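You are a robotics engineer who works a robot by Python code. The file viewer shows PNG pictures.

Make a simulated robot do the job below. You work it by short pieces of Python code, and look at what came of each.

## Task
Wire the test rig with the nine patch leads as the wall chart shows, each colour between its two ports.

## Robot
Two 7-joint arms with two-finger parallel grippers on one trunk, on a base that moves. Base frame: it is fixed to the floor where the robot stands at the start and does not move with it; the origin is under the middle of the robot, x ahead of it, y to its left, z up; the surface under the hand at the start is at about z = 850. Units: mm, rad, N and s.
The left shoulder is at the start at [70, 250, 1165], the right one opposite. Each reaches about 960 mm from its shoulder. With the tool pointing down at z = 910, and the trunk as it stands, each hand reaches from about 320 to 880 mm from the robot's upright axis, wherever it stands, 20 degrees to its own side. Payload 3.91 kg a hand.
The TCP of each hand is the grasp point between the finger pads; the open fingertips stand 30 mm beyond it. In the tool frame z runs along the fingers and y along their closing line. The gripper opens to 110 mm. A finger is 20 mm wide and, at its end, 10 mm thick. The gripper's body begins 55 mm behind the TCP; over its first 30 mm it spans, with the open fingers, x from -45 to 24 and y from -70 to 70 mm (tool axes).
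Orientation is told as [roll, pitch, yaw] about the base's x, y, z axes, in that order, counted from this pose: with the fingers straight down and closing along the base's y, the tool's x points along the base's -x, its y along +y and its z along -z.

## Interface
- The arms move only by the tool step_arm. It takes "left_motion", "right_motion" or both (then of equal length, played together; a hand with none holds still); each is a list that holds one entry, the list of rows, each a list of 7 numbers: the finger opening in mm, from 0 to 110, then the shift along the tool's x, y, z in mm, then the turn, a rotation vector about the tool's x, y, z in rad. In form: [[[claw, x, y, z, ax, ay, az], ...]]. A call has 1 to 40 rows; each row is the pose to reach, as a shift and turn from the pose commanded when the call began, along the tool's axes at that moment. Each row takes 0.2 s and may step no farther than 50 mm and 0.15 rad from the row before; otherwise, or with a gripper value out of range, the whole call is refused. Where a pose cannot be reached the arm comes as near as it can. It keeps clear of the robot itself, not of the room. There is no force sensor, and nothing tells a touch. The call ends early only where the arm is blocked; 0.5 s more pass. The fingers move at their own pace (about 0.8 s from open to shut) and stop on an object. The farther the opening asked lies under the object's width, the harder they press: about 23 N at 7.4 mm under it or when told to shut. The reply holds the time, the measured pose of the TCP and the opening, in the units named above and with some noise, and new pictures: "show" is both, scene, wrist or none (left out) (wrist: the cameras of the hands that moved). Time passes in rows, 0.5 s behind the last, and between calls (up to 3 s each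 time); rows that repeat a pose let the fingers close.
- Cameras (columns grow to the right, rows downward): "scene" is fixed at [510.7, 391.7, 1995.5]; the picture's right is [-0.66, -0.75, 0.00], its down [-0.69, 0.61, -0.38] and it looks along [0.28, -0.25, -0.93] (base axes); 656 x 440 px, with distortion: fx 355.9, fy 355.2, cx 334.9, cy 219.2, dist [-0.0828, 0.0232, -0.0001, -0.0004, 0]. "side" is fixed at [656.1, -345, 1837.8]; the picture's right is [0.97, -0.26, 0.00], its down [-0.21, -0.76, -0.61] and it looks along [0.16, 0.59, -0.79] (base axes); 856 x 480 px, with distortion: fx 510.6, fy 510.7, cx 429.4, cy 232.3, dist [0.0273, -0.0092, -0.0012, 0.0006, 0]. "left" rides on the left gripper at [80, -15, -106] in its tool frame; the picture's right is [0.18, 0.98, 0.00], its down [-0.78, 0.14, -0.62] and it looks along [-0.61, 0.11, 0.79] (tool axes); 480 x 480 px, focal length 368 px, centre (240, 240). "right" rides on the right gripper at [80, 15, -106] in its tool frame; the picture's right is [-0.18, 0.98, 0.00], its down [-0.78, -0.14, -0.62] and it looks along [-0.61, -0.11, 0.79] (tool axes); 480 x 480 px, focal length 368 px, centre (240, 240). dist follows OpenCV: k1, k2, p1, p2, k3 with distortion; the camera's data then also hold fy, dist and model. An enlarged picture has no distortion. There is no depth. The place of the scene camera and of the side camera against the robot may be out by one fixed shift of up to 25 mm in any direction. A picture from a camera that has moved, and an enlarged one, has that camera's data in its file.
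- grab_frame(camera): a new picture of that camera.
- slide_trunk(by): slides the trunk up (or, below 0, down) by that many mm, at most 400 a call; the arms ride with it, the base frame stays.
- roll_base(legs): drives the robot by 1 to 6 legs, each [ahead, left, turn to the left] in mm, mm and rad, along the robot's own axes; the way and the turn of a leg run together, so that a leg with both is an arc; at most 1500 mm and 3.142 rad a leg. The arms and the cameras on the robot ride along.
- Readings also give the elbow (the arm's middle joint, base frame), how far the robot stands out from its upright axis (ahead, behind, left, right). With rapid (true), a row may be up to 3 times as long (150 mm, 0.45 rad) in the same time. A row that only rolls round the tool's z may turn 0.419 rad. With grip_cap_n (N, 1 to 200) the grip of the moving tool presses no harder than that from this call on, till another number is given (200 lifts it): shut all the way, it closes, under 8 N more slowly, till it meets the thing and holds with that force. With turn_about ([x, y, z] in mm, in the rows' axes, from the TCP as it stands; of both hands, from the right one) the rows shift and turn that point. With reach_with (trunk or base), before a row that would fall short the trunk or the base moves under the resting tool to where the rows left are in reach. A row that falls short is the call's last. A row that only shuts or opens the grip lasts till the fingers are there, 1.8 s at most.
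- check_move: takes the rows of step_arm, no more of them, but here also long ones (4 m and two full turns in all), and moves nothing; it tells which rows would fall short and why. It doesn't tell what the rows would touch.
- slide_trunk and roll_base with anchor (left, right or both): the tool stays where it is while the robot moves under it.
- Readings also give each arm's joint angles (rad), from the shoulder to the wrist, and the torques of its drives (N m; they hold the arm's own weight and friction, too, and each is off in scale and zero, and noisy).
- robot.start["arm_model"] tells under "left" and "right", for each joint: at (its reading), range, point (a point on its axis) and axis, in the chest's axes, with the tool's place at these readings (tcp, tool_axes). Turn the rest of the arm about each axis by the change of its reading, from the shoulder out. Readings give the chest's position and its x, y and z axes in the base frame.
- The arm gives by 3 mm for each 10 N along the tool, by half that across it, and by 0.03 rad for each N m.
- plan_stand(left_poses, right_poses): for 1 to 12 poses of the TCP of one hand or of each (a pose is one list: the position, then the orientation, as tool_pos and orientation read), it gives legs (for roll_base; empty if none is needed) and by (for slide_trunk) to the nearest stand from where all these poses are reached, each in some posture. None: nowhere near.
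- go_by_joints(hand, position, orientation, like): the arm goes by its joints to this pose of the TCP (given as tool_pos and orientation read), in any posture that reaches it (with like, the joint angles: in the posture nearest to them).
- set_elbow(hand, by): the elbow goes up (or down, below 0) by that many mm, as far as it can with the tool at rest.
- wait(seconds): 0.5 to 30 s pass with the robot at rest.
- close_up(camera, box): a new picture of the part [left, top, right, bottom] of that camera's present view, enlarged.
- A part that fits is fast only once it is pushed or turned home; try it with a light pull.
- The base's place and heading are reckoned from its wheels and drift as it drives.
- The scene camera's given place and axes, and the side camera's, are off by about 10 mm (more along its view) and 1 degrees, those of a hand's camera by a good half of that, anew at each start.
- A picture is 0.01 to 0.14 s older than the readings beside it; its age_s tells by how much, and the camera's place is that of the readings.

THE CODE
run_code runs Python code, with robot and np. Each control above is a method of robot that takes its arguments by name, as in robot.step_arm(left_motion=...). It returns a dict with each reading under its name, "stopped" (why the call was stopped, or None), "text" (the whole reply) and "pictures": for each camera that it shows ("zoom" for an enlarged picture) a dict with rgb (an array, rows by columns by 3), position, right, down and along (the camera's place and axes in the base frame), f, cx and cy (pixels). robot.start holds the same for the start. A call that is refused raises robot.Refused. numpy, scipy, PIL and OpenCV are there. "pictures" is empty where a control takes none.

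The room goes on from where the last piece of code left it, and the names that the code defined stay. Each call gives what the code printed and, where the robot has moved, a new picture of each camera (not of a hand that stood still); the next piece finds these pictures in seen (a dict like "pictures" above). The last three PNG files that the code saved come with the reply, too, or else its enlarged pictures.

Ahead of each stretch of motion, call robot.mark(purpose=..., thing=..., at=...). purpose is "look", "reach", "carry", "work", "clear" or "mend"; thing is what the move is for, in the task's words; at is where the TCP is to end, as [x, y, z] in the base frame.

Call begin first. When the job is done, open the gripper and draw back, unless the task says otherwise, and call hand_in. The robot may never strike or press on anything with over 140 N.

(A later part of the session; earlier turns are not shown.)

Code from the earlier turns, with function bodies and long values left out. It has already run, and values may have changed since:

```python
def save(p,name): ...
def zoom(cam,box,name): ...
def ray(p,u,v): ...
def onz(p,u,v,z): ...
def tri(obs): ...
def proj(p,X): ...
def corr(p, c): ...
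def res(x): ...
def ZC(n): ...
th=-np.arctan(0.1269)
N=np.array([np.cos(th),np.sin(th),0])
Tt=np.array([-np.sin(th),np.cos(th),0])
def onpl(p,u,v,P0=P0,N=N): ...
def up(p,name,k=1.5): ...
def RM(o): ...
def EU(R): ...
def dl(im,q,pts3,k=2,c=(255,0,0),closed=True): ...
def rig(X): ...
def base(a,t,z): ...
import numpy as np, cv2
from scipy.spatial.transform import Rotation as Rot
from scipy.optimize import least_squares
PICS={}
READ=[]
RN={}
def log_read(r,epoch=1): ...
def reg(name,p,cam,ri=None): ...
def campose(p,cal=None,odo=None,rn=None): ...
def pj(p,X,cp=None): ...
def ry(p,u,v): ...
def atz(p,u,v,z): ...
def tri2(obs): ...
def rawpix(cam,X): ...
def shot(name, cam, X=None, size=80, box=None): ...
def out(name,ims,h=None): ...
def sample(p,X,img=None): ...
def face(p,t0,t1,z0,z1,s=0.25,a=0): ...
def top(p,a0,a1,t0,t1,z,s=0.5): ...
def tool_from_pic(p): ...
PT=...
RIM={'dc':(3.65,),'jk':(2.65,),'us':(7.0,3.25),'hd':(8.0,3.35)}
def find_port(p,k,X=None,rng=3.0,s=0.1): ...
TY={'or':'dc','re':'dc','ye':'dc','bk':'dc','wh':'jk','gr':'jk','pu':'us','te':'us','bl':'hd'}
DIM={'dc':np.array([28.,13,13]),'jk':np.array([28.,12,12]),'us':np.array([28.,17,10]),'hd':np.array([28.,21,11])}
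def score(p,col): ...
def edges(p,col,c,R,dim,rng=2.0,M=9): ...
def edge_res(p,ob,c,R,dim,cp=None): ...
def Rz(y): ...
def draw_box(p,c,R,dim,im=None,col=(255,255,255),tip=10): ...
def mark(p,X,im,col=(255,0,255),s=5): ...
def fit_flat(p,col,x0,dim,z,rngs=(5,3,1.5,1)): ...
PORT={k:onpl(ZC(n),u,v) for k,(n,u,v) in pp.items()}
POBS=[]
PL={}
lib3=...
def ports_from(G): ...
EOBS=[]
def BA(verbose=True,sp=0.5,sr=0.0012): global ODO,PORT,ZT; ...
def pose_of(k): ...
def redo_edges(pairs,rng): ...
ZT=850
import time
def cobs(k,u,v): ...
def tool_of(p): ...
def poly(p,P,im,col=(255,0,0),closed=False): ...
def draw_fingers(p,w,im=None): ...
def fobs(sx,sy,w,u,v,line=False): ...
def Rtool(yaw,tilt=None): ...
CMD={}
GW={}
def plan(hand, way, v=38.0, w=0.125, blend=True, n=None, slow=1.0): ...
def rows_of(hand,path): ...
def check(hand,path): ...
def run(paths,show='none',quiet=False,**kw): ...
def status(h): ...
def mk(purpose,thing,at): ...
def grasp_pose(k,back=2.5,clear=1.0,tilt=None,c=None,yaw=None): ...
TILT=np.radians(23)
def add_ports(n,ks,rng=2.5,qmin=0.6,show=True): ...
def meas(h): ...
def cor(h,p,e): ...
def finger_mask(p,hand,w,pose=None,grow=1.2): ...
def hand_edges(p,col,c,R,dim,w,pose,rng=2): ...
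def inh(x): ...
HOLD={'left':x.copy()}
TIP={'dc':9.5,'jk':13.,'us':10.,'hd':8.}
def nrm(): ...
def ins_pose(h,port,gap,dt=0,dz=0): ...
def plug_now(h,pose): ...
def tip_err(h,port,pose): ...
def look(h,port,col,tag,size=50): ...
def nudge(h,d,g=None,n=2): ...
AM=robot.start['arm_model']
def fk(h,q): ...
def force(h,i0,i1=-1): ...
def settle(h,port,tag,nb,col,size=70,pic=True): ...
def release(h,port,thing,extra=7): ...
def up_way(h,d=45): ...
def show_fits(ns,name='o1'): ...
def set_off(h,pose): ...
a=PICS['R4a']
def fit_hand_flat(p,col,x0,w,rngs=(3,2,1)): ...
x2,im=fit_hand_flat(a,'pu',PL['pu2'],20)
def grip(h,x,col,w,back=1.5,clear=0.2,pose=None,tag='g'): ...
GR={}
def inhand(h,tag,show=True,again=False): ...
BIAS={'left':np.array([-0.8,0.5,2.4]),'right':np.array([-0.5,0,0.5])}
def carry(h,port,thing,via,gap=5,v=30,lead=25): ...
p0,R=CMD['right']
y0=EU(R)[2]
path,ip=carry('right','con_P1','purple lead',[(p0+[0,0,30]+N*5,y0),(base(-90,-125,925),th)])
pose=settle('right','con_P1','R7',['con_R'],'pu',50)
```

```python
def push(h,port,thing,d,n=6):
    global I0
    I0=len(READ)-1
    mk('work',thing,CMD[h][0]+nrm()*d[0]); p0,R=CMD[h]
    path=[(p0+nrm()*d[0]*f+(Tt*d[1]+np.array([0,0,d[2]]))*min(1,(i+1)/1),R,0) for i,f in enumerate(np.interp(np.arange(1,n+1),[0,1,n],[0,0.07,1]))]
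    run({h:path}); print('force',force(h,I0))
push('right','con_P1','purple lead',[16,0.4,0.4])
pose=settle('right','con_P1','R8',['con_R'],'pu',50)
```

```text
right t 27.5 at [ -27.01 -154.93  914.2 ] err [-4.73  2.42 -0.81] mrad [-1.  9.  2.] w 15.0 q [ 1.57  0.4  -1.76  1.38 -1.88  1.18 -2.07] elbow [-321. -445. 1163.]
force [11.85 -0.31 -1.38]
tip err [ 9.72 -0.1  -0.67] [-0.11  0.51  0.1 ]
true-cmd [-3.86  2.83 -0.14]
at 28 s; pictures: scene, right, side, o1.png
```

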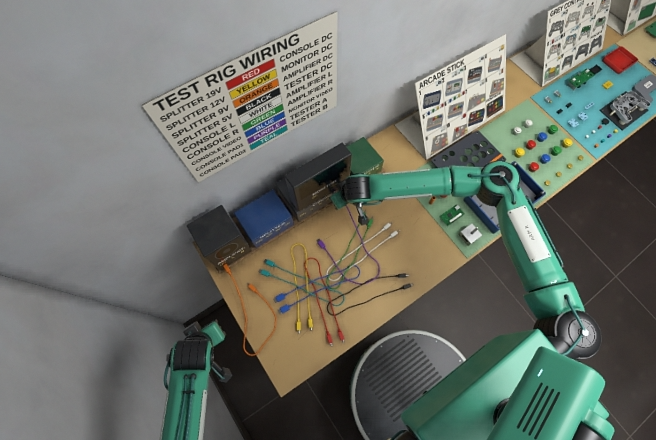

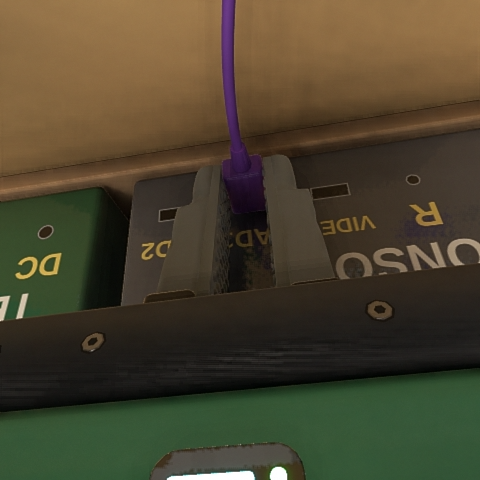

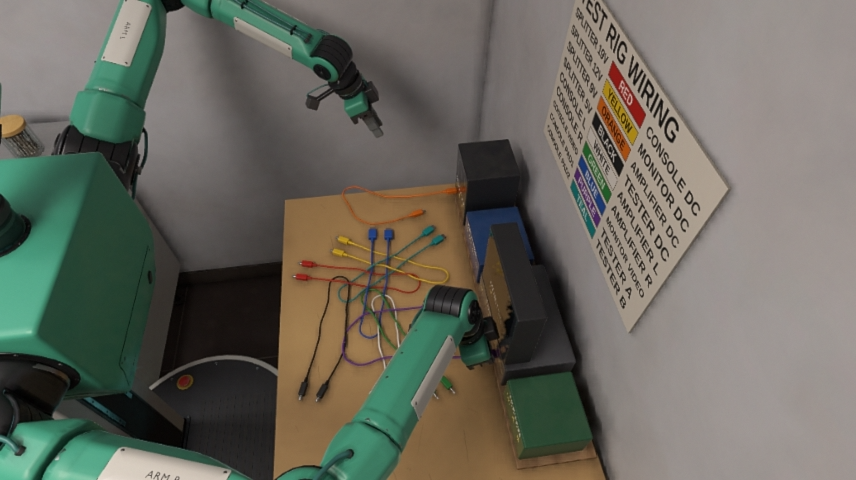

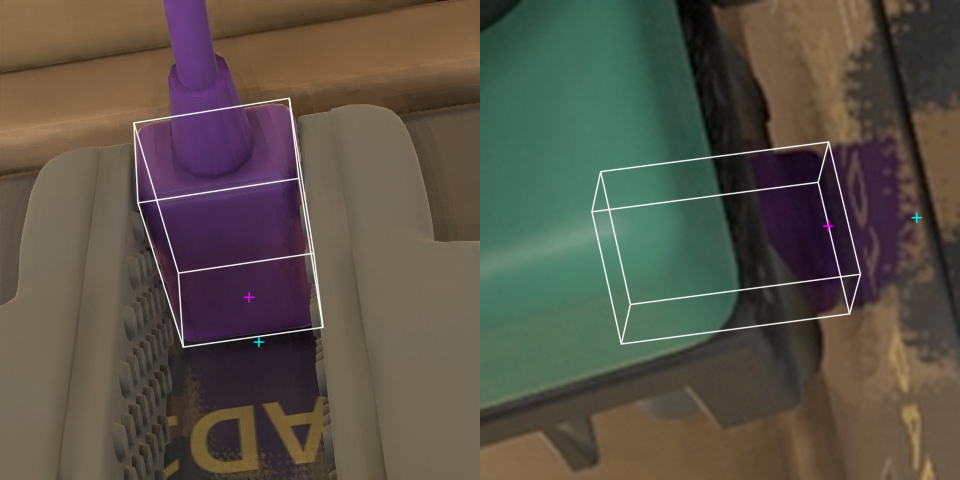

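```python
def pull(h,port,tag,nb,d=7.5,size=50):
    run({h:nudge(h,[-d,0,0],n=2)},quiet=True); print('pull force',force(h,I0))
    return settle(h,port,tag,nb,None,size,pic=False)
pose=pull('right','con_P1','R9',['con_R'])
def overview(name='o1',cam='scene',tag='OV'):
    p=shot(tag,cam,base(-200,0,850),560 if cam=='scene' else 520); return p
p=shot('OV','scene',box=[290,195,430,330]);out('o1',p,700)
```

```text
pull force [-3.7  -2.99  1.19]
tip err [ 8.73 -0.58  0.13] [-0.04 -0.03  0.21]
true-cmd [2.44 2.25 0.35]
at 28 s; pictures: scene, side, o1.png
```

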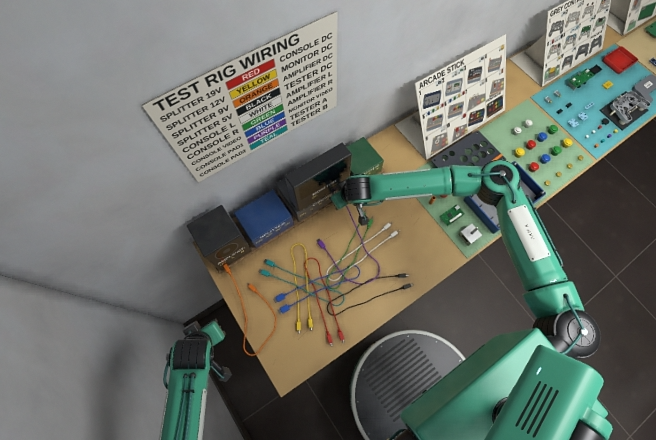

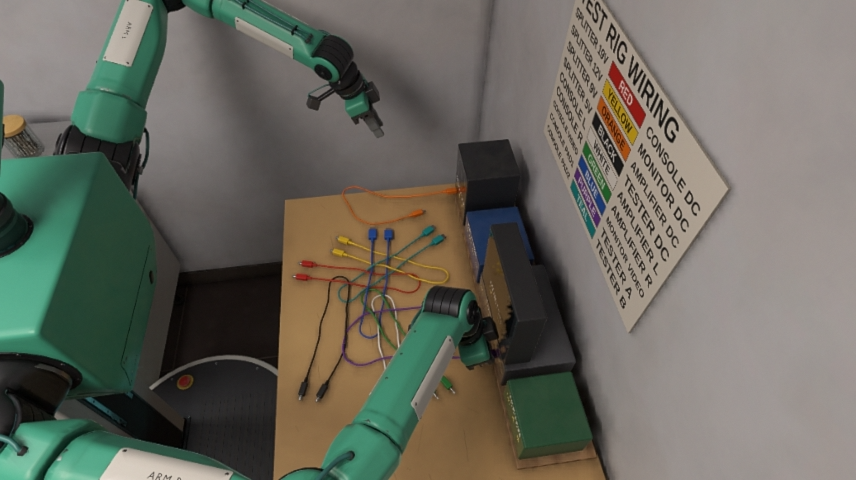

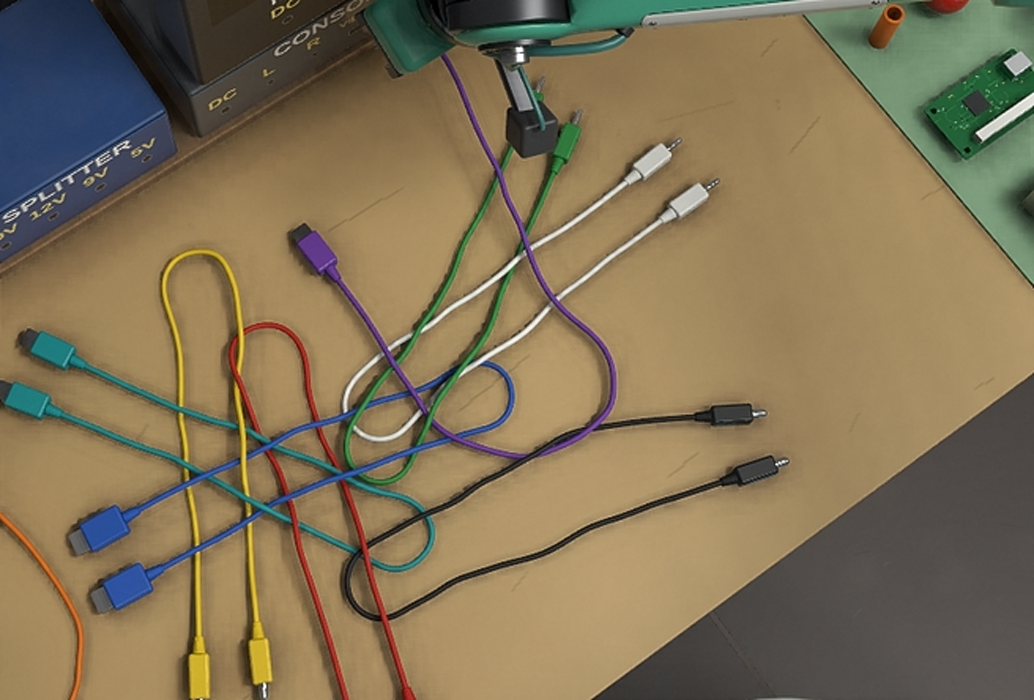

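```python
def approach(h,x,col,w,via=(),back=1.5,hi=100,lo=26,yaw=None):
    dim=DIM[TY[col]];gp,ge,zg=grasp_pose(None,back=back,clear=0.2,c=np.r_[x[:2],ZT+dim[2]/2],yaw=x[2] if yaw is None else yaw);Rg=RM(ge)
    return plan(h,list(via)+[(gp-Rg[:,2]*hi*0.6+[0,0,hi*0.4],ge,w),(gp-Rg[:,2]*lo,ge,w)]),gp
release('right','con_P1','purple lead')
pr=plan('right',[up_way('right',50),(base(-160,-260,1010),[0,-TILT,th],24),(base(-290,-400,1030),[0,-TILT,th],24)])
pl,gp=approach('left',PL['gr1'],'gr',24,via=[(base(-230,120,1040),[0,-TILT,th-0.5],24)])
print(len(pr),len(pl));check('left',pl)
mk('reach','green lead',gp)
r=run({'left':pl,'right':pr})
a=shot('L10a','left',pose_of('gr1')[0],70)
x,im=fit_hand_flat(a,'gr',PL['gr1'],24)
s=shot('S10','side',PORT['con_P1']-N*20,90)
out('o1',[im,s]);print(rig(tool_of(a)[0])-rig(CMD['left'][0]))
```

```text
14 21
left hand would fall short: row 13, 14, 15, 16, 17, 18, 19, 20, 21 (row 13: joint 1, 2 at its end (1 is at the shoulder); short by 30.0 mm and 0.052 rad; the last pose is in reach with the trunk moved by 150.0 mm; with reach_with the robot looks for a place from which the rows are in reach)
left t 32.8 at [-204.27    5.93 1033.7 ] err [-87.11 174.5  126.37] mrad [  0.   2. 291.] w 23.9 q [-1.15  2.56  1.2   1.98  1.59 -0.99  0.68] elbow [-381.  400. 1298.]
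right t 32.8 at [-284.39 -392.22 1029.  ] err [ 5.61  7.78 -1.  ] mrad [-6.  2.  4.] w 23.4 q [ 1.84  1.32 -1.73  2.32 -1.8   1.39 -2.12] elbow [-578. -691. 1191.]
gr [-105.19 -187.63  856.87] yaw -58.1 moved [-0.16  0.37] n 50 res 0.38
[-86.04 175.9  127.13]
at 33 s; pictures: scene, right, left, side, o1.png
```

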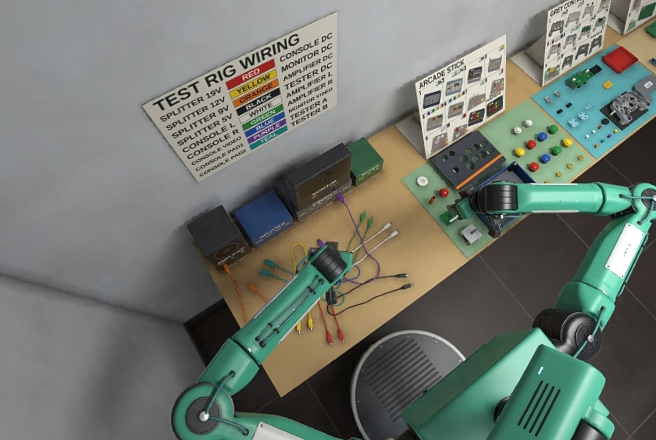

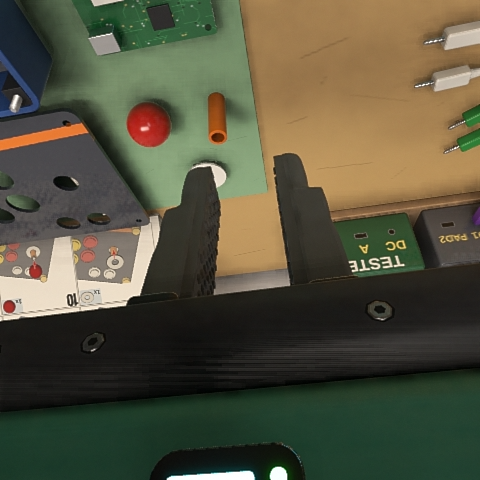

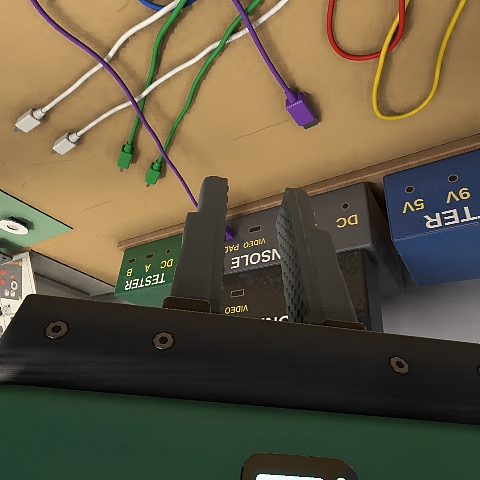

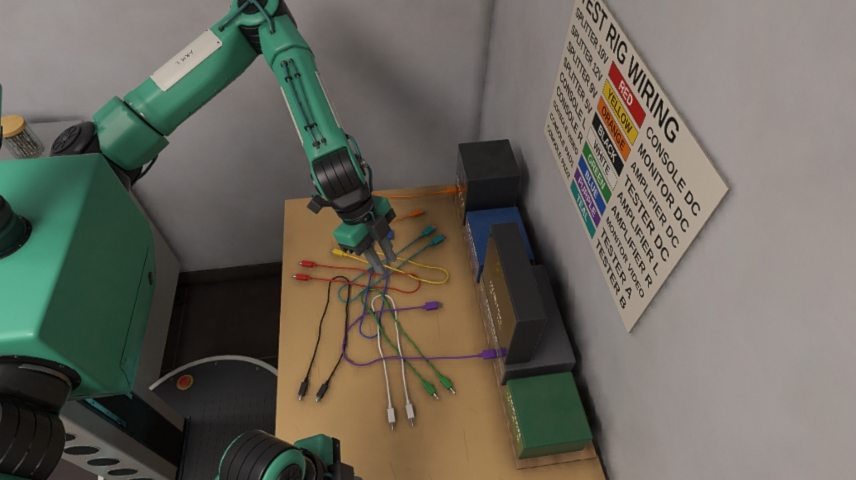

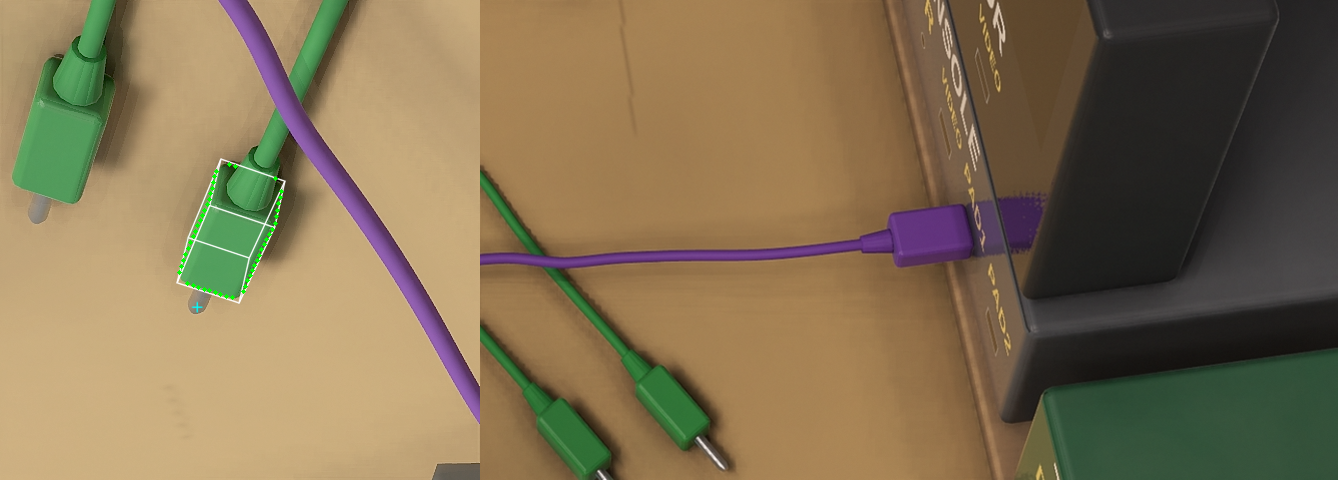

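```python
print(r['text'])
def chestT(ca=None,ct=None,dz=0):
    c=READ[-1]['chest'].copy() if ca is None else base(ca,ct,READ[-1]['chest'][2]); return c+[0,0,dz],Rz(-0.124)
def ik_all(h,p,R,ch,n=14,seed=0,q0s=None):
    c,Rc=ch; pl=Rc.T@(p-c); Rl=Rc.T@R; lo,hi=np.array(AM[h]['range']).T; rng=np.random.default_rng(seed); sols=[]
    mid=(lo+hi)/2
    def f(q):
        P,A,t,Rt=fk(h,q); m=np.minimum(q-lo,hi-q)
        return np.r_[(t-pl),300*Rot.from_matrix(Rt@Rl.T).as_rotvec(),0.7*np.exp(-m/0.3)]
    for i in range(n if q0s is None else len(q0s)):
        s=least_squares(f,rng.uniform(lo+0.3,hi-0.3) if q0s is None else np.clip(q0s[i],lo+1e-3,hi-1e-3),bounds=(lo,hi),max_nfev=40)
        if np.linalg.norm(s.fun[:6])<1.5:
            q=s.x; sols.append((round(float(np.minimum(q-lo,hi-q).min()),2),q,rig(c+Rc@fk(h,q)[0][3])))
    return sorted(sols,key=lambda s:-s[0])
def gpose(k): gp,ge,_=grasp_pose(k); return gp,RM(ge)
def ipose(k): R=Rtool(th); return PORT[k]-N*14-R[:,2]*30,R
tests={'gr1':gpose('gr1'),'wh2':gpose('wh2'),'bk1':gpose('bk1'),'con_R':ipose('con_R'),'amp_L':ipose('amp_L'),'sp5':ipose('sp5'),'tes_B':ipose('tes_B'),'te1':gpose('te1'),'bl1':gpose('bl1'),'ye1':gpose('ye1'),'re1':gpose('re1')}
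qR=READ[15]['q']['right'];qRm=qR*np.array([1,1,1,1,1,1,1])
for nm,h,ch,q0 in[('right here','right',chestT(),[qR,qR+[0,0,0,0,0,0,3]]),('right at -720,30','right',chestT(-720,30),[qR,qR+[0,0,0,0,0,0,3]]),('left here','left',chestT(),[READ[-1]['q']['left'],[1.9,0.4,-1.8,1.6,1.8,-1.2,0.7],[1.9,0.4,-1.8,1.6,1.8,-1.2,-1.7]])]:
    print(nm)
    for k,(p,R) in tests.items():
        s=ik_all(h,p,R,ch,q0s=q0); print('  ',k,[(a,b.round(1).tolist(),c.round(0).tolist()) for a,b,c in s[:1]])
out('o1',np.zeros((8,8,3)))
```

```text
clock: 32.8
left_tool_pos: [723.8, 215.2, 1033.7]
left_orientation: [-0.002, -0.4, -0.845]
left_gripper_width: 23.9
left_joint angles: [-1.15, 2.555, 1.197, 1.981, 1.588, -0.99, 0.679]
left_joint torques: [28.0, 1.61, 8.73, -1.51, -0.11, 0.28, -0.03]
left_elbow: [598.1, 628.1, 1297.6]
left hand out of reach, approached as far as the arm can: row 13 (row 13: joint 1, 2 at its end (1 is at the shoulder); short by 27.0 mm and 0.035 rad)
right_tool_pos: [594.2, -169.7, 1029.0]
right_orientation: [-0.007, -0.4, -0.119]
right_gripper_width: 23.4
right_joint angles: [1.838, 1.318, -1.728, 2.316, -1.798, 1.388, -2.121]
right_joint torques: [13.12, -5.57, 8.23, -2.18, -0.23, -0.22, -0.11]
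right_elbow: [265.4, -429.4, 1191.4]
left joints allow a turn about the tool's z of: [3.665, -2.269]
right joints allow a turn about the tool's z of: [5.061, -0.873]
trunk travel left (down, up): [-600.0, 340.0]
robot x, y, heading: [157.4, 222.8, -0.124]
stands out: [601.0, 290.0, 533.0, 707.0]
chest position: [160.8, 220.3, 1162.7]
chest axes: [[0.9924, -0.1232, -0.0034], [0.1232, 0.9924, 0.0008], [0.0033, -0.0012, 1.0]]
right here
   gr1 [(0.55, [1.6, 0.3, -2.0, 1.5, -1.8, 1.5, -0.9], [-312.0, -423.0, 1185.0])]
   wh2 [(0.48, [1.7, 0.4, -2.1, 1.8, -1.6, 1.5, -0.3], [-331.0, -467.0, 1212.0])]
   bk1 [(0.5, [1.7, 0.3, -2.1, 2.0, -1.5, 1.5, 0.3], [-316.0, -422.0, 1221.0])]
   con_R [(0.65, [1.5, 0.3, -1.7, 1.3, -1.9, 1.2, -2.0], [-304.0, -391.0, 1145.0])]
   amp_L []
   sp5 [(0.34, [1.5, -0.1, -1.7, 1.0, -2.0, 1.3, -2.0], [-300.0, -266.0, 1131.0])]
   tes_B [(0.71, [1.5, 0.7, -1.7, 1.5, -1.9, 1.1, -2.3], [-381.0, -558.0, 1152.0])]
   te1 [(0.16, [1.4, -0.2, -1.6, 0.9, -1.9, 1.1, -2.5], [-319.0, -194.0, 1099.0])]
   bl1 [(0.16, [0.9, -0.2, -1.0, 1.3, -2.3, 1.6, 2.8], [-384.0, -205.0, 935.0])]
   ye1 [(0.2, [1.4, -0.2, -1.6, 1.1, -1.3, 1.4, 1.8], [-315.0, -213.0, 1093.0])]
   re1 [(0.33, [1.4, -0.1, -1.7, 1.5, -1.3, 1.4, 1.8], [-304.0, -263.0, 1098.0])]
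right at -720,30
   gr1 [(0.55, [1.7, 0.6, -2.0, 1.8, -1.9, 1.5, -0.9], [-308.0, -424.0, 1186.0])]
   wh2 [(0.45, [1.7, 0.7, -2.1, 2.0, -1.7, 1.6, -0.3], [-340.0, -468.0, 1204.0])]
   bk1 [(0.26, [1.7, 0.6, -2.1, 2.2, -1.6, 1.5, 0.3], [-312.0, -427.0, 1210.0])]
   con_R [(0.79, [1.6, 0.5, -1.8, 1.6, -2.0, 1.2, -2.0], [-293.0, -396.0, 1158.0])]
   amp_L [(0.08, [1.5, -0.3, -1.6, 0.8, -2.0, 1.3, -2.0], [-282.0, -76.0, 1119.0])]
   sp5 [(0.61, [1.6, 0.2, -1.7, 1.4, -1.9, 1.3, -1.9], [-258.0, -285.0, 1156.0])]
   tes_B [(0.63, [1.6, 0.9, -1.8, 1.6, -1.8, 1.1, -2.4], [-399.0, -531.0, 1166.0])]
   te1 [(0.44, [1.4, 0.0, -1.7, 1.4, -2.0, 1.2, -2.3], [-256.0, -215.0, 1112.0])]
   bl1 [(0.17, [0.7, -0.1, -0.9, 1.7, -2.4, 1.8, 2.8], [-381.0, -174.0, 873.0])]
   ye1 [(0.46, [1.4, 0.1, -1.7, 1.5, -1.3, 1.3, 2.0], [-257.0, -222.0, 1105.0])]
   re1 [(0.55, [1.5, 0.1, -1.7, 1.8, -1.4, 1.3, 1.9], [-257.0, -259.0, 1113.0])]
left here
   gr1 [(0.52, [1.5, 0.1, -1.8, 1.3, 1.5, -1.0, 0.2], [-299.0, 219.0, 1133.0])]
   wh2 [(0.5, [1.4, 0.1, -1.6, 1.5, 1.5, -1.1, -0.2], [-305.0, 210.0, 1086.0])]
   bk1 [(0.6, [1.4, 0.3, -1.6, 1.9, 1.4, -1.1, -0.2], [-317.0, 281.0, 1082.0])]
   con_R [(0.54, [1.6, 0.1, -1.8, 1.2, 1.3, -1.2, 1.2], [-299.0, 224.0, 1155.0])]
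   amp_L [(0.88, [1.5, 0.8, -1.7, 1.5, 1.3, -1.1, 0.8], [-404.0, 461.0, 1142.0])]
   sp5 [(0.81, [1.5, 0.4, -1.7, 1.4, 1.2, -1.2, 1.1], [-326.0, 336.0, 1152.0])]
   tes_B []
   te1 [(0.66, [1.5, 0.7, -1.8, 1.7, 1.1, -1.3, 1.7], [-376.0, 428.0, 1152.0])]
   bl1 [(0.29, [1.7, 0.7, -2.0, 1.9, 1.4, -1.6, 2.7], [-375.0, 425.0, 1187.0])]
   ye1 [(0.38, [1.7, 0.7, -2.0, 1.9, 1.8, -1.6, -2.6], [-390.0, 443.0, 1189.0])]
   re1 [(0.44, [1.6, 0.7, -2.0, 2.1, 1.8, -1.5, -2.2], [-388.0, 443.0, 1178.0])]
at 33 s; pictures: o1.png
```

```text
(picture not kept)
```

```python
CMD['right']=(pr[12][0],pr[12][1]);GW['right']=pr[12][2]
pt,Rt=tool_of(PICS['L10a']);CMD['left']=(pt,Rt);GW['left']=24
shot('L10b','left',PORT['mon_V'],60);shot('L10c','left',PORT['con_V'],60);shot('L10d','left',PORT['con_DC'],60);shot('L10e','left',(PORT['sp5']+PORT['sp9'])/2,80);shot('L10f','left',PORT['tes_A'],100)
shot('R10a','right',PORT['tes_A'],90)
for n,ks in[('L10b',['mon_V']),('L10c',['con_V']),('L10d',['con_DC']),('L10e',['sp5','sp9']),('L10f',['tes_DC','tes_A','tes_B']),('R10a',['tes_A','tes_DC'])]: add_ports(n,ks,4)
redo_edges([('L10a','gr1'),('L10a','gr2')],1.5)
BA(1,sp=0.7)
def run(paths,show='none',quiet=False,gate=True,**kw):
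    n=max(len(p) for p in paths.values()); paths={h:p+[p[-1]]*(n-len(p)) for h,p in paths.items()}; assert n<=40,n
    if gate and n>6:
        t=robot.check_move(**{h+'_motion':[rows_of(h,p)] for h,p in paths.items()})['text']
        if 'short' in t or 'every row is in reach' not in t: raise RuntimeError('check: '+t)
    r=robot.step_arm(**{h+'_motion':[rows_of(h,p)] for h,p in paths.items()},**({} if show=='none' else {'show':show}),**kw)
    log_read(r)
    for h,p in paths.items(): q=p[-1]; CMD[h]=(q[0],q[1]); GW[h]=q[2]
    if r['stopped'] or 'out of reach' in r['text'] or 'short' in r['text']: print('STOPPED',r['stopped'],r['text']); raise RuntimeError('stopped')
    if not quiet:
        for h in paths: status(h)
    return r
pl=plan('left',[(base(-280,180,1070),[0,-TILT,th-0.55],24),(base(-360,340,1080),[0,-TILT,th-0.5],24)])
pr_,gp=approach('right',PL['gr1'],'gr',24)
print(len(pl),len(pr_))
pr_=[(CMD['right'][0],CMD['right'][1],24)]*0+pr_
mk('reach','green lead',gp)
r=run({'left':pl,'right':pr_})
a=shot('R11a','right',pose_of('gr1')[0],70)
x,im=fit_hand_flat(a,'gr',PL['gr1'],24)
out('o1',[im]);print(rig(tool_of(a)[0])-rig(CMD['right'][0]))
```

```text
L10b mon_V 0.75 [0.8  0.77]
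L10c con_V 0.85 [0.44 0.08]
L10d con_DC 0.89 [0.7  0.09]
L10e sp5 0.89 [0.55 0.13]
L10e sp9 0.89 [0.55 0.15]
L10f tes_DC 0.89 [-0.19 -0.07]
L10f tes_A 0.89 [-0.4  -0.03]
L10f tes_B 0.89 [-0.71 -0.06]
R10a tes_A 0.94 [0.47 1.49]
R10a tes_DC 0.93 [0.47 1.42]
rms 0.401 it 15
scene [ 1.8  -0.11 -9.58] [0.11 0.28 0.19] +- [3.73 2.81 1.6 ] [0.13 0.19 0.06]
side [  7.63  -3.32 -10.07] [-0.09 -0.24  0.13] +- [2.18 1.22 1.39] [0.07 0.11 0.06]
left [ 7.74 -5.52 -4.89] [ 0.08 -0.62  0.6 ] +- [0.46 0.27 0.81] [0.07 0.07 0.06]
right [-6.2  -4.52 -0.88] [ 0.05  0.53 -0.63] +- [0.41 0.25 0.85] [0.07 0.09 0.06]
odo [0.7  0.19] -0.06 rig [ -3.28  -0.12 888.8  963.86] -6.94 +- [0.75 0.   0.63 0.64] t0 [ 283.17  150.68  -14.35 -251.98  -66.84 -136.68   34.98] zt [851.51] [0.67]
{'dc': [25.2, 11.4, 10.4], 'jk': [25.2, 11.5, 10.4], 'us': [25.5, 15.6, 10.2], 'hd': [25.4, 17.9, 10.8]}
worst [(4.2, 'R10a:tes_DC'), (4.0, 'R10a:tes_A'), (2.4, 'FR2:x'), (1.6, 'L3c:or2'), (1.2, 'FR1:x'), (1.1, 'L2c:or2')]
13 13
left t 36.6 at [-360.99  343.29 1078.4 ] err [-0.99  3.29 -1.6 ] mrad [-1. -1. -6.] w 23.9 q [-0.53  1.44  0.9   2.34  1.67 -1.52  0.19] elbow [-706.  589. 1128.]
right t 36.6 at [-116.33 -165.16  908.4 ] err [0.72 3.36 1.23] mrad [-1.  4.  0.] w 23.4 q [ 1.59  0.35 -1.81  1.54 -1.87  1.58 -0.91] elbow [-314. -430. 1172.]
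gr [-104.82 -188.37  856.7 ] yaw -58.9 moved [-0.01 -0.44] n 50 res 0.59
[0.77 2.73 1.43]
at 37 s; pictures: scene, right, left, side, o1.png
```

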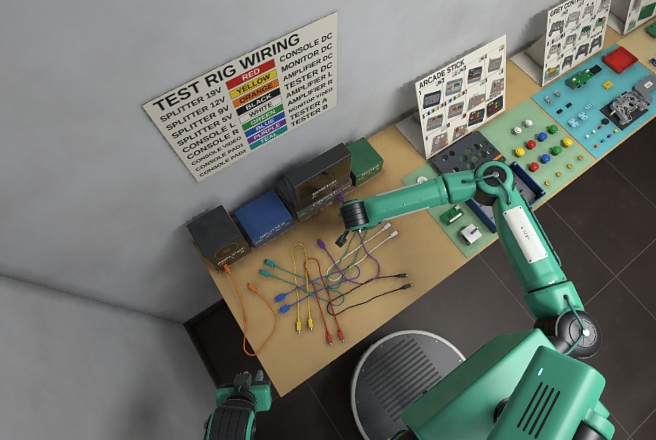

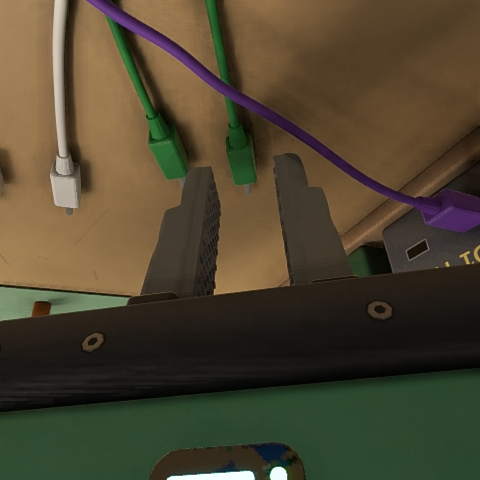

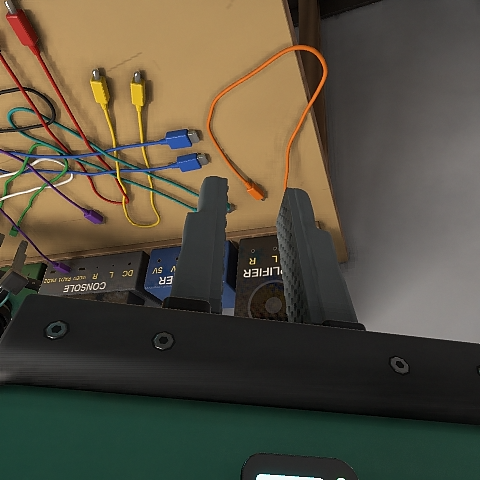

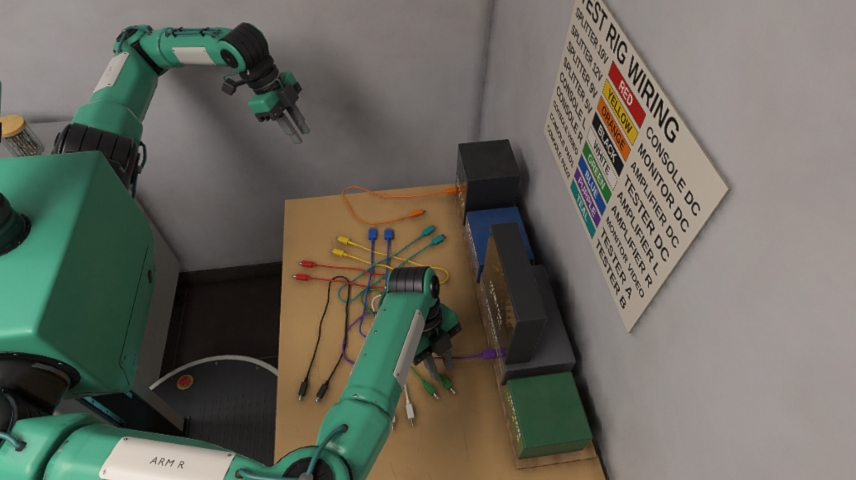

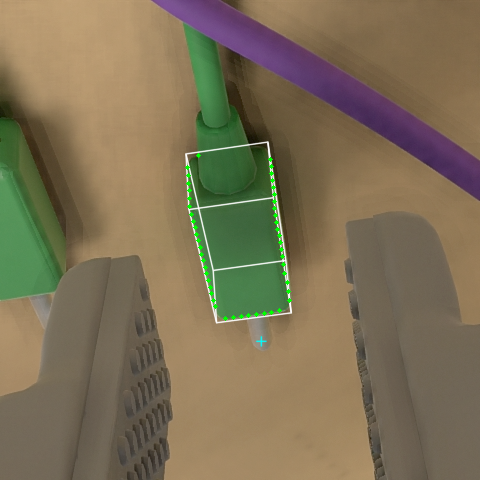

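```python
lib3=lib3.replace("return np.where(rob,np.sign(r)*np.sqrt(2*np.log1p(r*r/2)+1e-18),r)","return np.where(rob,r/np.sqrt(1+0.5*(np.sqrt(1+r*r)-1)),r)")
lib3=lib3.replace("out.append(('prior',D['rn'][k]/np.repeat((sp,sr),3),[('rn',k)]))","out.append(('prior',(D['rn'][k]-RM0[k])/np.repeat((sp,sr),3),[('rn',k)]))")
lib3=lib3.replace("    pk=sorted(","    RM0={(PICS[n]['cam'],PICS[n]['ri']):rn0(PICS[n]) for n in used if PICS[n]['cam'] in('left','right')}\n    pk=sorted(")
lib3=lib3.replace("EOBS=[]; XOBS=[]\n","").replace("sp=0.5,sr=0.0012","sp=0.55,sr=0.001")
def rn0(p):
    if p['ri']==1: return np.zeros(6)
    pt,Rt=tool_from_pic(p); q,Rq=READ[p['ri']][p['cam']]
    return 0.5*np.r_[q-pt,Rot.from_matrix(Rq@Rt.T).as_rotvec()]
exec(lib3)
def locate(p):
    k=(p['cam'],p['ri']); m=rn0(p); obs=[o for o in POBS if (PICS[o[0]]['cam'],PICS[o[0]]['ri'])==k]
    def f(e):
        r=[(e-m)/np.repeat((0.55,0.001),3)]
        for n,q,uv in obs: r.append((pj(PICS[n],PORT[q],campose(PICS[n],rn={k:e}))-uv)/(0.5+0.4*PICS[n]['f']/1000))
        return np.concatenate(r)
    RN[k]=least_squares(f,m,x_scale=[1,1,1,.002,.002,.002]).x; return tool_of(p)
redo_edges([('R11a','gr1')],1.5)
t0=time.time();BA(2);print(time.time()-t0)
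print(np.std([rn0(PICS[n])*2 for n in PICS if PICS[n]['cam'] in('left','right') and PICS[n]['ri']>1],0)*[1,1,1,1e3,1e3,1e3])
a=PICS['R11a'];x,im=fit_hand_flat(a,'gr',PL['gr1'],24)
grip('right',x,'gr',22,pose=tool_of(a))
def auto_ports(h,tag,excl=(),maxn=3):
    # enlarge the free ports that the hand camera sees, and find their rims
    p=reg('m_'+h,robot.grab_frame(camera=h)['pictures'][h],h); RN.setdefault((h,p['ri']),rn0(p)); pose=tool_of(p); m=finger_mask(p,h,READ[-1]['w'][h],pose,grow=2); got=[]
    cand=[]
    for k,X in PORT.items():
        if k in DONE or k in excl: continue
        rm=RIM[PT[k]]; uv=pj(p,np.array([X+Tt*sx*rm[0]+[0,0,sz*rm[-1]] for sx in(-1,1) for sz in(-1,1)]))
        o,A=campose(p)
        if (X-o)@A[:,2]<50 or uv.min()<3 or uv[:,0].max()>477: continue
        lim=(293+uv[:,0]*0.085) if h=='left' else (320-uv[:,0]*0.12)
        if (uv[:,1]>lim-2).any() or m[uv[:,1].astype(int),uv[:,0].astype(int)].any(): continue
        cand.append((np.linalg.norm(X-o),k))
    for _,k in sorted(cand):
        n=tag+k; shot(n,h,PORT[k],30); uv,q,d=find_port(PICS[n],k,rng=3.5); got.append((k,round(q,2),d.round(1).tolist()))
        if q>0.72: POBS.append((n,k,uv))
        if sum(g[1]>0.72 for g in got)>=maxn: break
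    print('ports',got); return locate(p)
DONE={'amp_DC','con_P1'}
auto_ports('right','R12');inhand('right','R12a')
```

```text
rms 0.401 it 4
scene [  2.05  -0.28 -10.72] [0.12 0.28 0.13] +- [3.68 2.75 1.51] [0.13 0.19 0.06]
side [  6.8   -2.86 -11.29] [-0.08 -0.25  0.06] +- [2.06 1.15 1.29] [0.07 0.11 0.05]
left [ 7.71 -5.33 -4.31] [ 0.08 -0.68  0.68] +- [0.33 0.23 0.57] [0.06 0.06 0.05]
right [-6.36 -4.44 -0.54] [ 0.07  0.5  -0.57] +- [0.31 0.2  0.62] [0.06 0.07 0.05]
odo [0.51 0.47] -0.05 rig [ -3.64  -0.12 888.67 963.62] -7.01 +- [0.49 0.   0.47 0.48] t0 [ 282.61  150.24  -14.61 -251.98  -67.07 -136.88   34.96] zt [851.37] [0.5]
{'dc': [25.2, 11.4, 10.4], 'jk': [25.2, 11.4, 10.3], 'us': [25.5, 15.6, 10.2], 'hd': [25.3, 17.8, 10.8]}
{('left', 0): [0.6, 0.2, -0.5, 0.6, 1.2, 0.2], ('left', 1): [0.2, -0.4, 0.8, -0.8, -1.1, -0.3], ('left', 2): [0.2, 0.2, 0.6, -1.1, 0.5, -1.5], ('left', 3): [0.6, 0.1, 0.2, -0.7, -1.0, 0.9], ('left', 4): [-0.1, -0.8, 0.5, -0.2, 0.5, 1.2], ('left', 5): [-0.8, -1.3, -0.8, -0.2, 1.3, 0.7], ('left', 6): [-0.4, -0.8, 0.4, -0.8, -0.6, -0.1], ('left', 7): [-0.6, -0.0, 0.7, -0.4, 0.2, -1.0], ('left', 8): [-0.8, -0.5, 0.7, -0.2, -0.2, -0.1], ('left', 9): [-0.8, -0.8, 0.4, -0.2, -0.1, 0.2], ('left', 20): [-0.6, -0.8, -0.3, 1.0, 0.6, 1.0], ('right', 0): [-0.9, -0.4, -0.6, -0.2, -0.1, -0.1], ('right', 1): [-0.0, 0.2, -0.1, 0.3, -0.1, 0.0], ('right', 11): [0.7, 1.6, -0.0, 0.9, 0.6, 1.9], ('right', 13): [-1.2, -1.1, 0.2, -0.0, 0.1, -0.7], ('right', 14): [-0.4, 0.6, -0.8, 0.7, -1.4, 0.7], ('right', 15): [-0.7, 0.6, 0.4, 0.8, -0.3, -0.3], ('right', 16): [-0.6, -0.3, -1.0, -0.1, -0.7, -0.7], ('right', 17): [-0.7, -0.5, -0.8, -0.1, 0.1, 0.1], ('right', 18): [-0.2, 0.6, -0.8, 0.9, 0.2, -0.8], ('right', 20): [-1.4, 0.3, -0.9, -1.4, 0.6, -0.6], ('right', 21):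 [-0.3, 0.5, -0.2, 1.5, -0.1, -1.3]}
worst [(1.9, 'FR2:x'), (1.6, 'L3c:or2'), (1.1, 'L2c:or2'), (1.1, 'L10a:gr2'), (1.0, 'R5e:gr1'), (1.0, 'R2a:pu2')]
5.116010665893555
[0.8  1.1  0.86 1.78 1.22 1.53]
gr [-105.26 -187.9   856.54] yaw -58.8 moved [ 0.06 -0.04] n 50 res 0.51
right t 38.4 at [-112.79 -178.02  882.5 ] err [-0.55  2.16  0.68] mrad [ 0.  3. -2.] w 10.9 q [ 1.56  0.37 -1.83  1.52 -1.9   1.54 -0.9 ] elbow [-316. -437. 1158.]
ports []
hand-target [-0.04 -1.04  0.18] cl [-0.55  0.56 29.25]
hold [-0.87 29.04 -0.    0.  ] 8 0.22
at 38 s; pictures: scene, right, side, o1.png
```

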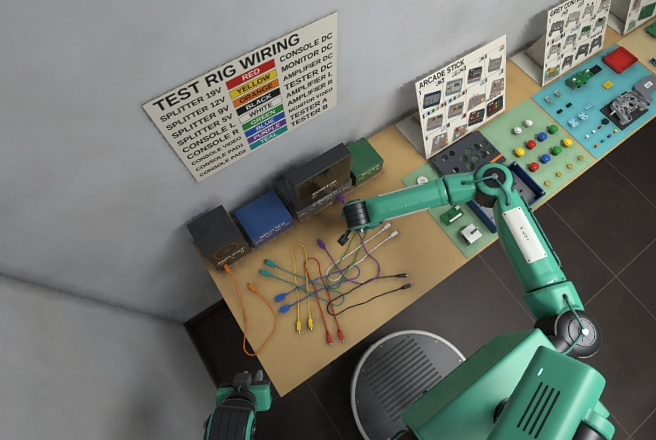

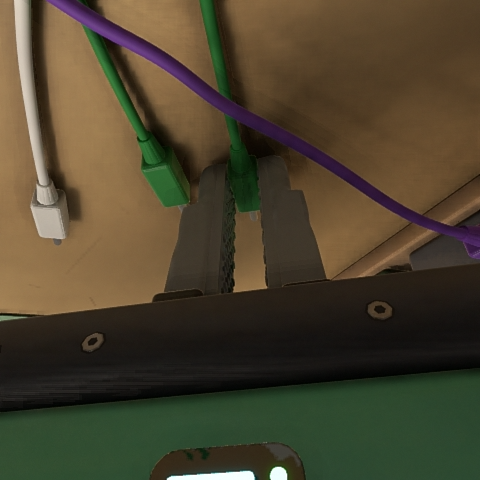

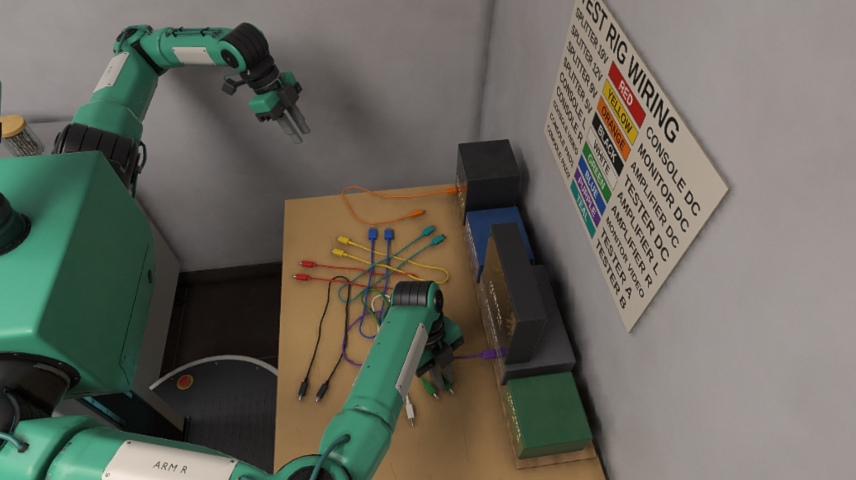

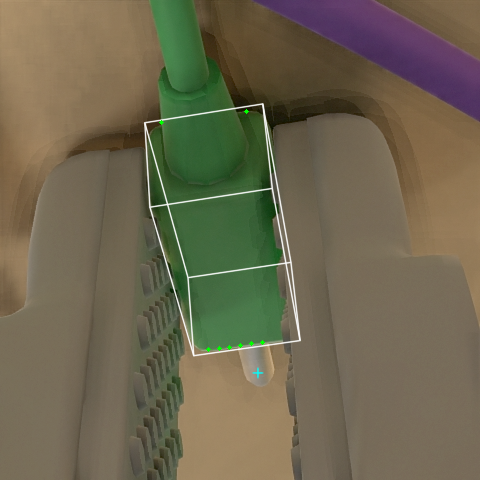

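```python
BIAS['right']=np.array([0.3,0.5,0.5]);TIP['jk']=13.5
p0,R=CMD['right'];y0=EU(R)[2]
path,ip=carry('right','con_R','green lead',[(p0+[0,0,45]+N*8-Tt*10,y0),(base(-98,-160,965),y0+0.45),(base(-85,-100,950),th)],gap=4)
mk('carry','green lead',ip);print(len(path));r=run({'right':path})
auto_ports('right','R13',excl=['con_R'])
pose=look('right','con_R','gr','R13');print(rig(pose[0])-rig(CMD['right'][0]))
out('o2',shot('OV','scene',box=[290,195,430,330]),600)
```

```text
16
right t 42.0 at [-45.85 -81.92 913.6 ] err [-0.15  3.26 -0.99] mrad [-1.  1.  3.] w 10.9 q [ 1.58  0.28 -1.78  1.38 -1.91  1.2  -1.94] elbow [-307. -401. 1166.]
ports [('con_DC', 0.89, [0.9, 0.5]), ('con_P2', 0.92, [1.2, 0.7])]
tip err [-4.57  1.88 -1.13] [-0.07  0.04  0.13]
[-0.25  2.32 -0.6 ]
at 42 s; pictures: scene, right, side, o1.png, o2.png
```

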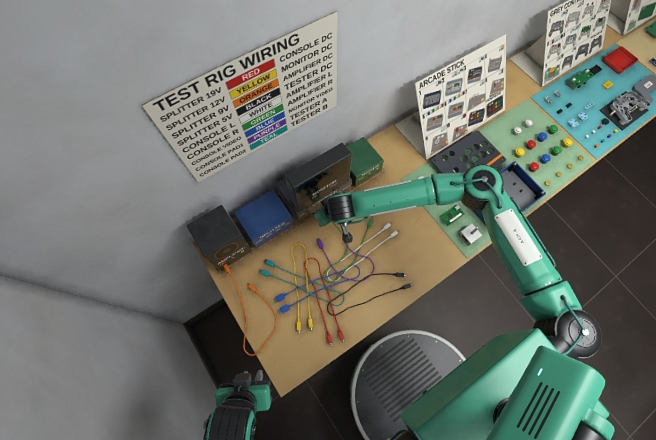

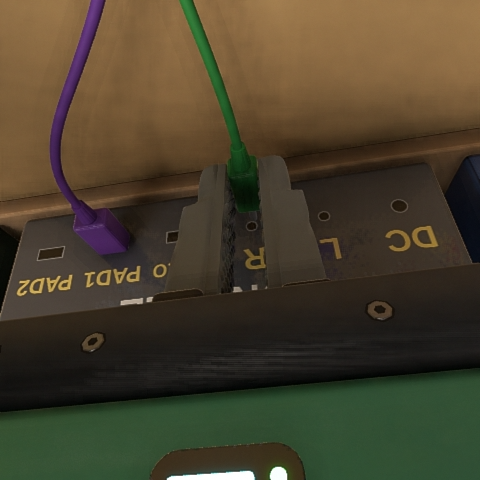

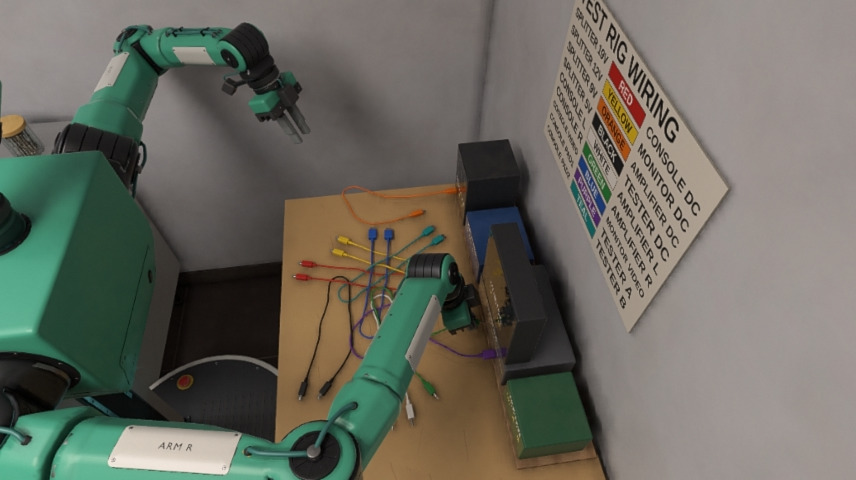

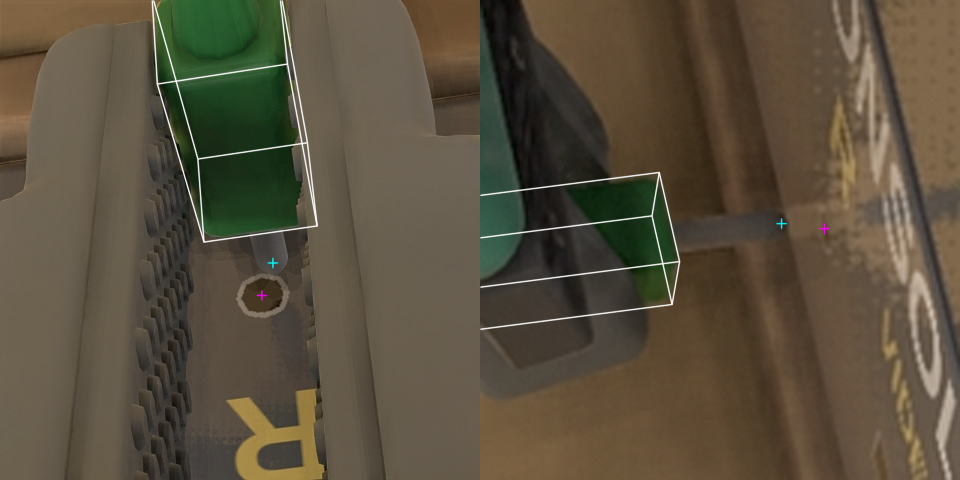

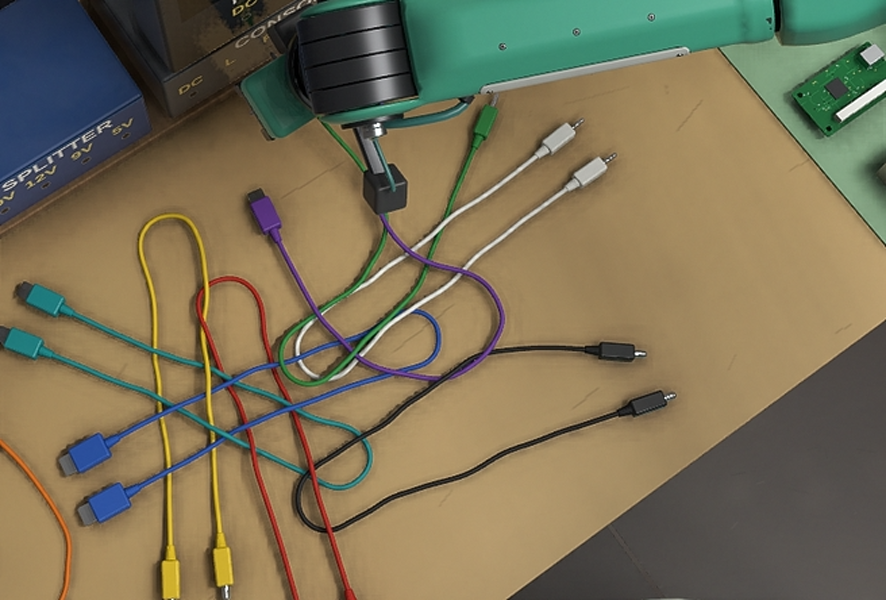

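```python
CNT=[100]
def tagn(): CNT[0]+=1; return 'T%d'%CNT[0]
def align(h,port,pose,gap=1.5,adj=(0,0,0),tol=0.6):
    err=tip_err(h,port,pose)[0]+adj
    run({h:nudge(h,[-err[0]-gap,-err[1],-err[2]],n=2)},quiet=True)
    pose=auto_ports(h,tagn(),excl=[port]); err=tip_err(h,port,pose)[0]+adj; print('at mouth',err)
    return pose,err,bool(np.hypot(err[1],err[2])<tol+0.4)
def seat(h,port,thing,err,over=5.0):
    push(h,port,thing,[-err[0]+TIP[PT[port]]+over,-err[1],-err[2]])
    tg=tagn();auto_ports(h,tg,excl=[port]);pose=look(h,port,None,tg);print('true-cmd',rig(pose[0])-rig(CMD[h][0]));return pose
pose,err,ok=align('right','con_R',pose)
if ok: pose=seat('right','con_R','green lead',err)
else: look('right','con_R',None,tagn())
```

```text
ports [('con_L', 0.89, [0.7, -0.8]), ('con_DC', 0.9, [0.8, -0.7]), ('con_P2', 0.93, [0.2, -0.6])]
at mouth [-1.36 -1.18  0.72]
tip err [-1.36 -1.18  0.72] [-0.03  0.11  0.16]
at 43 s; pictures: scene, right, side, o1.png
```

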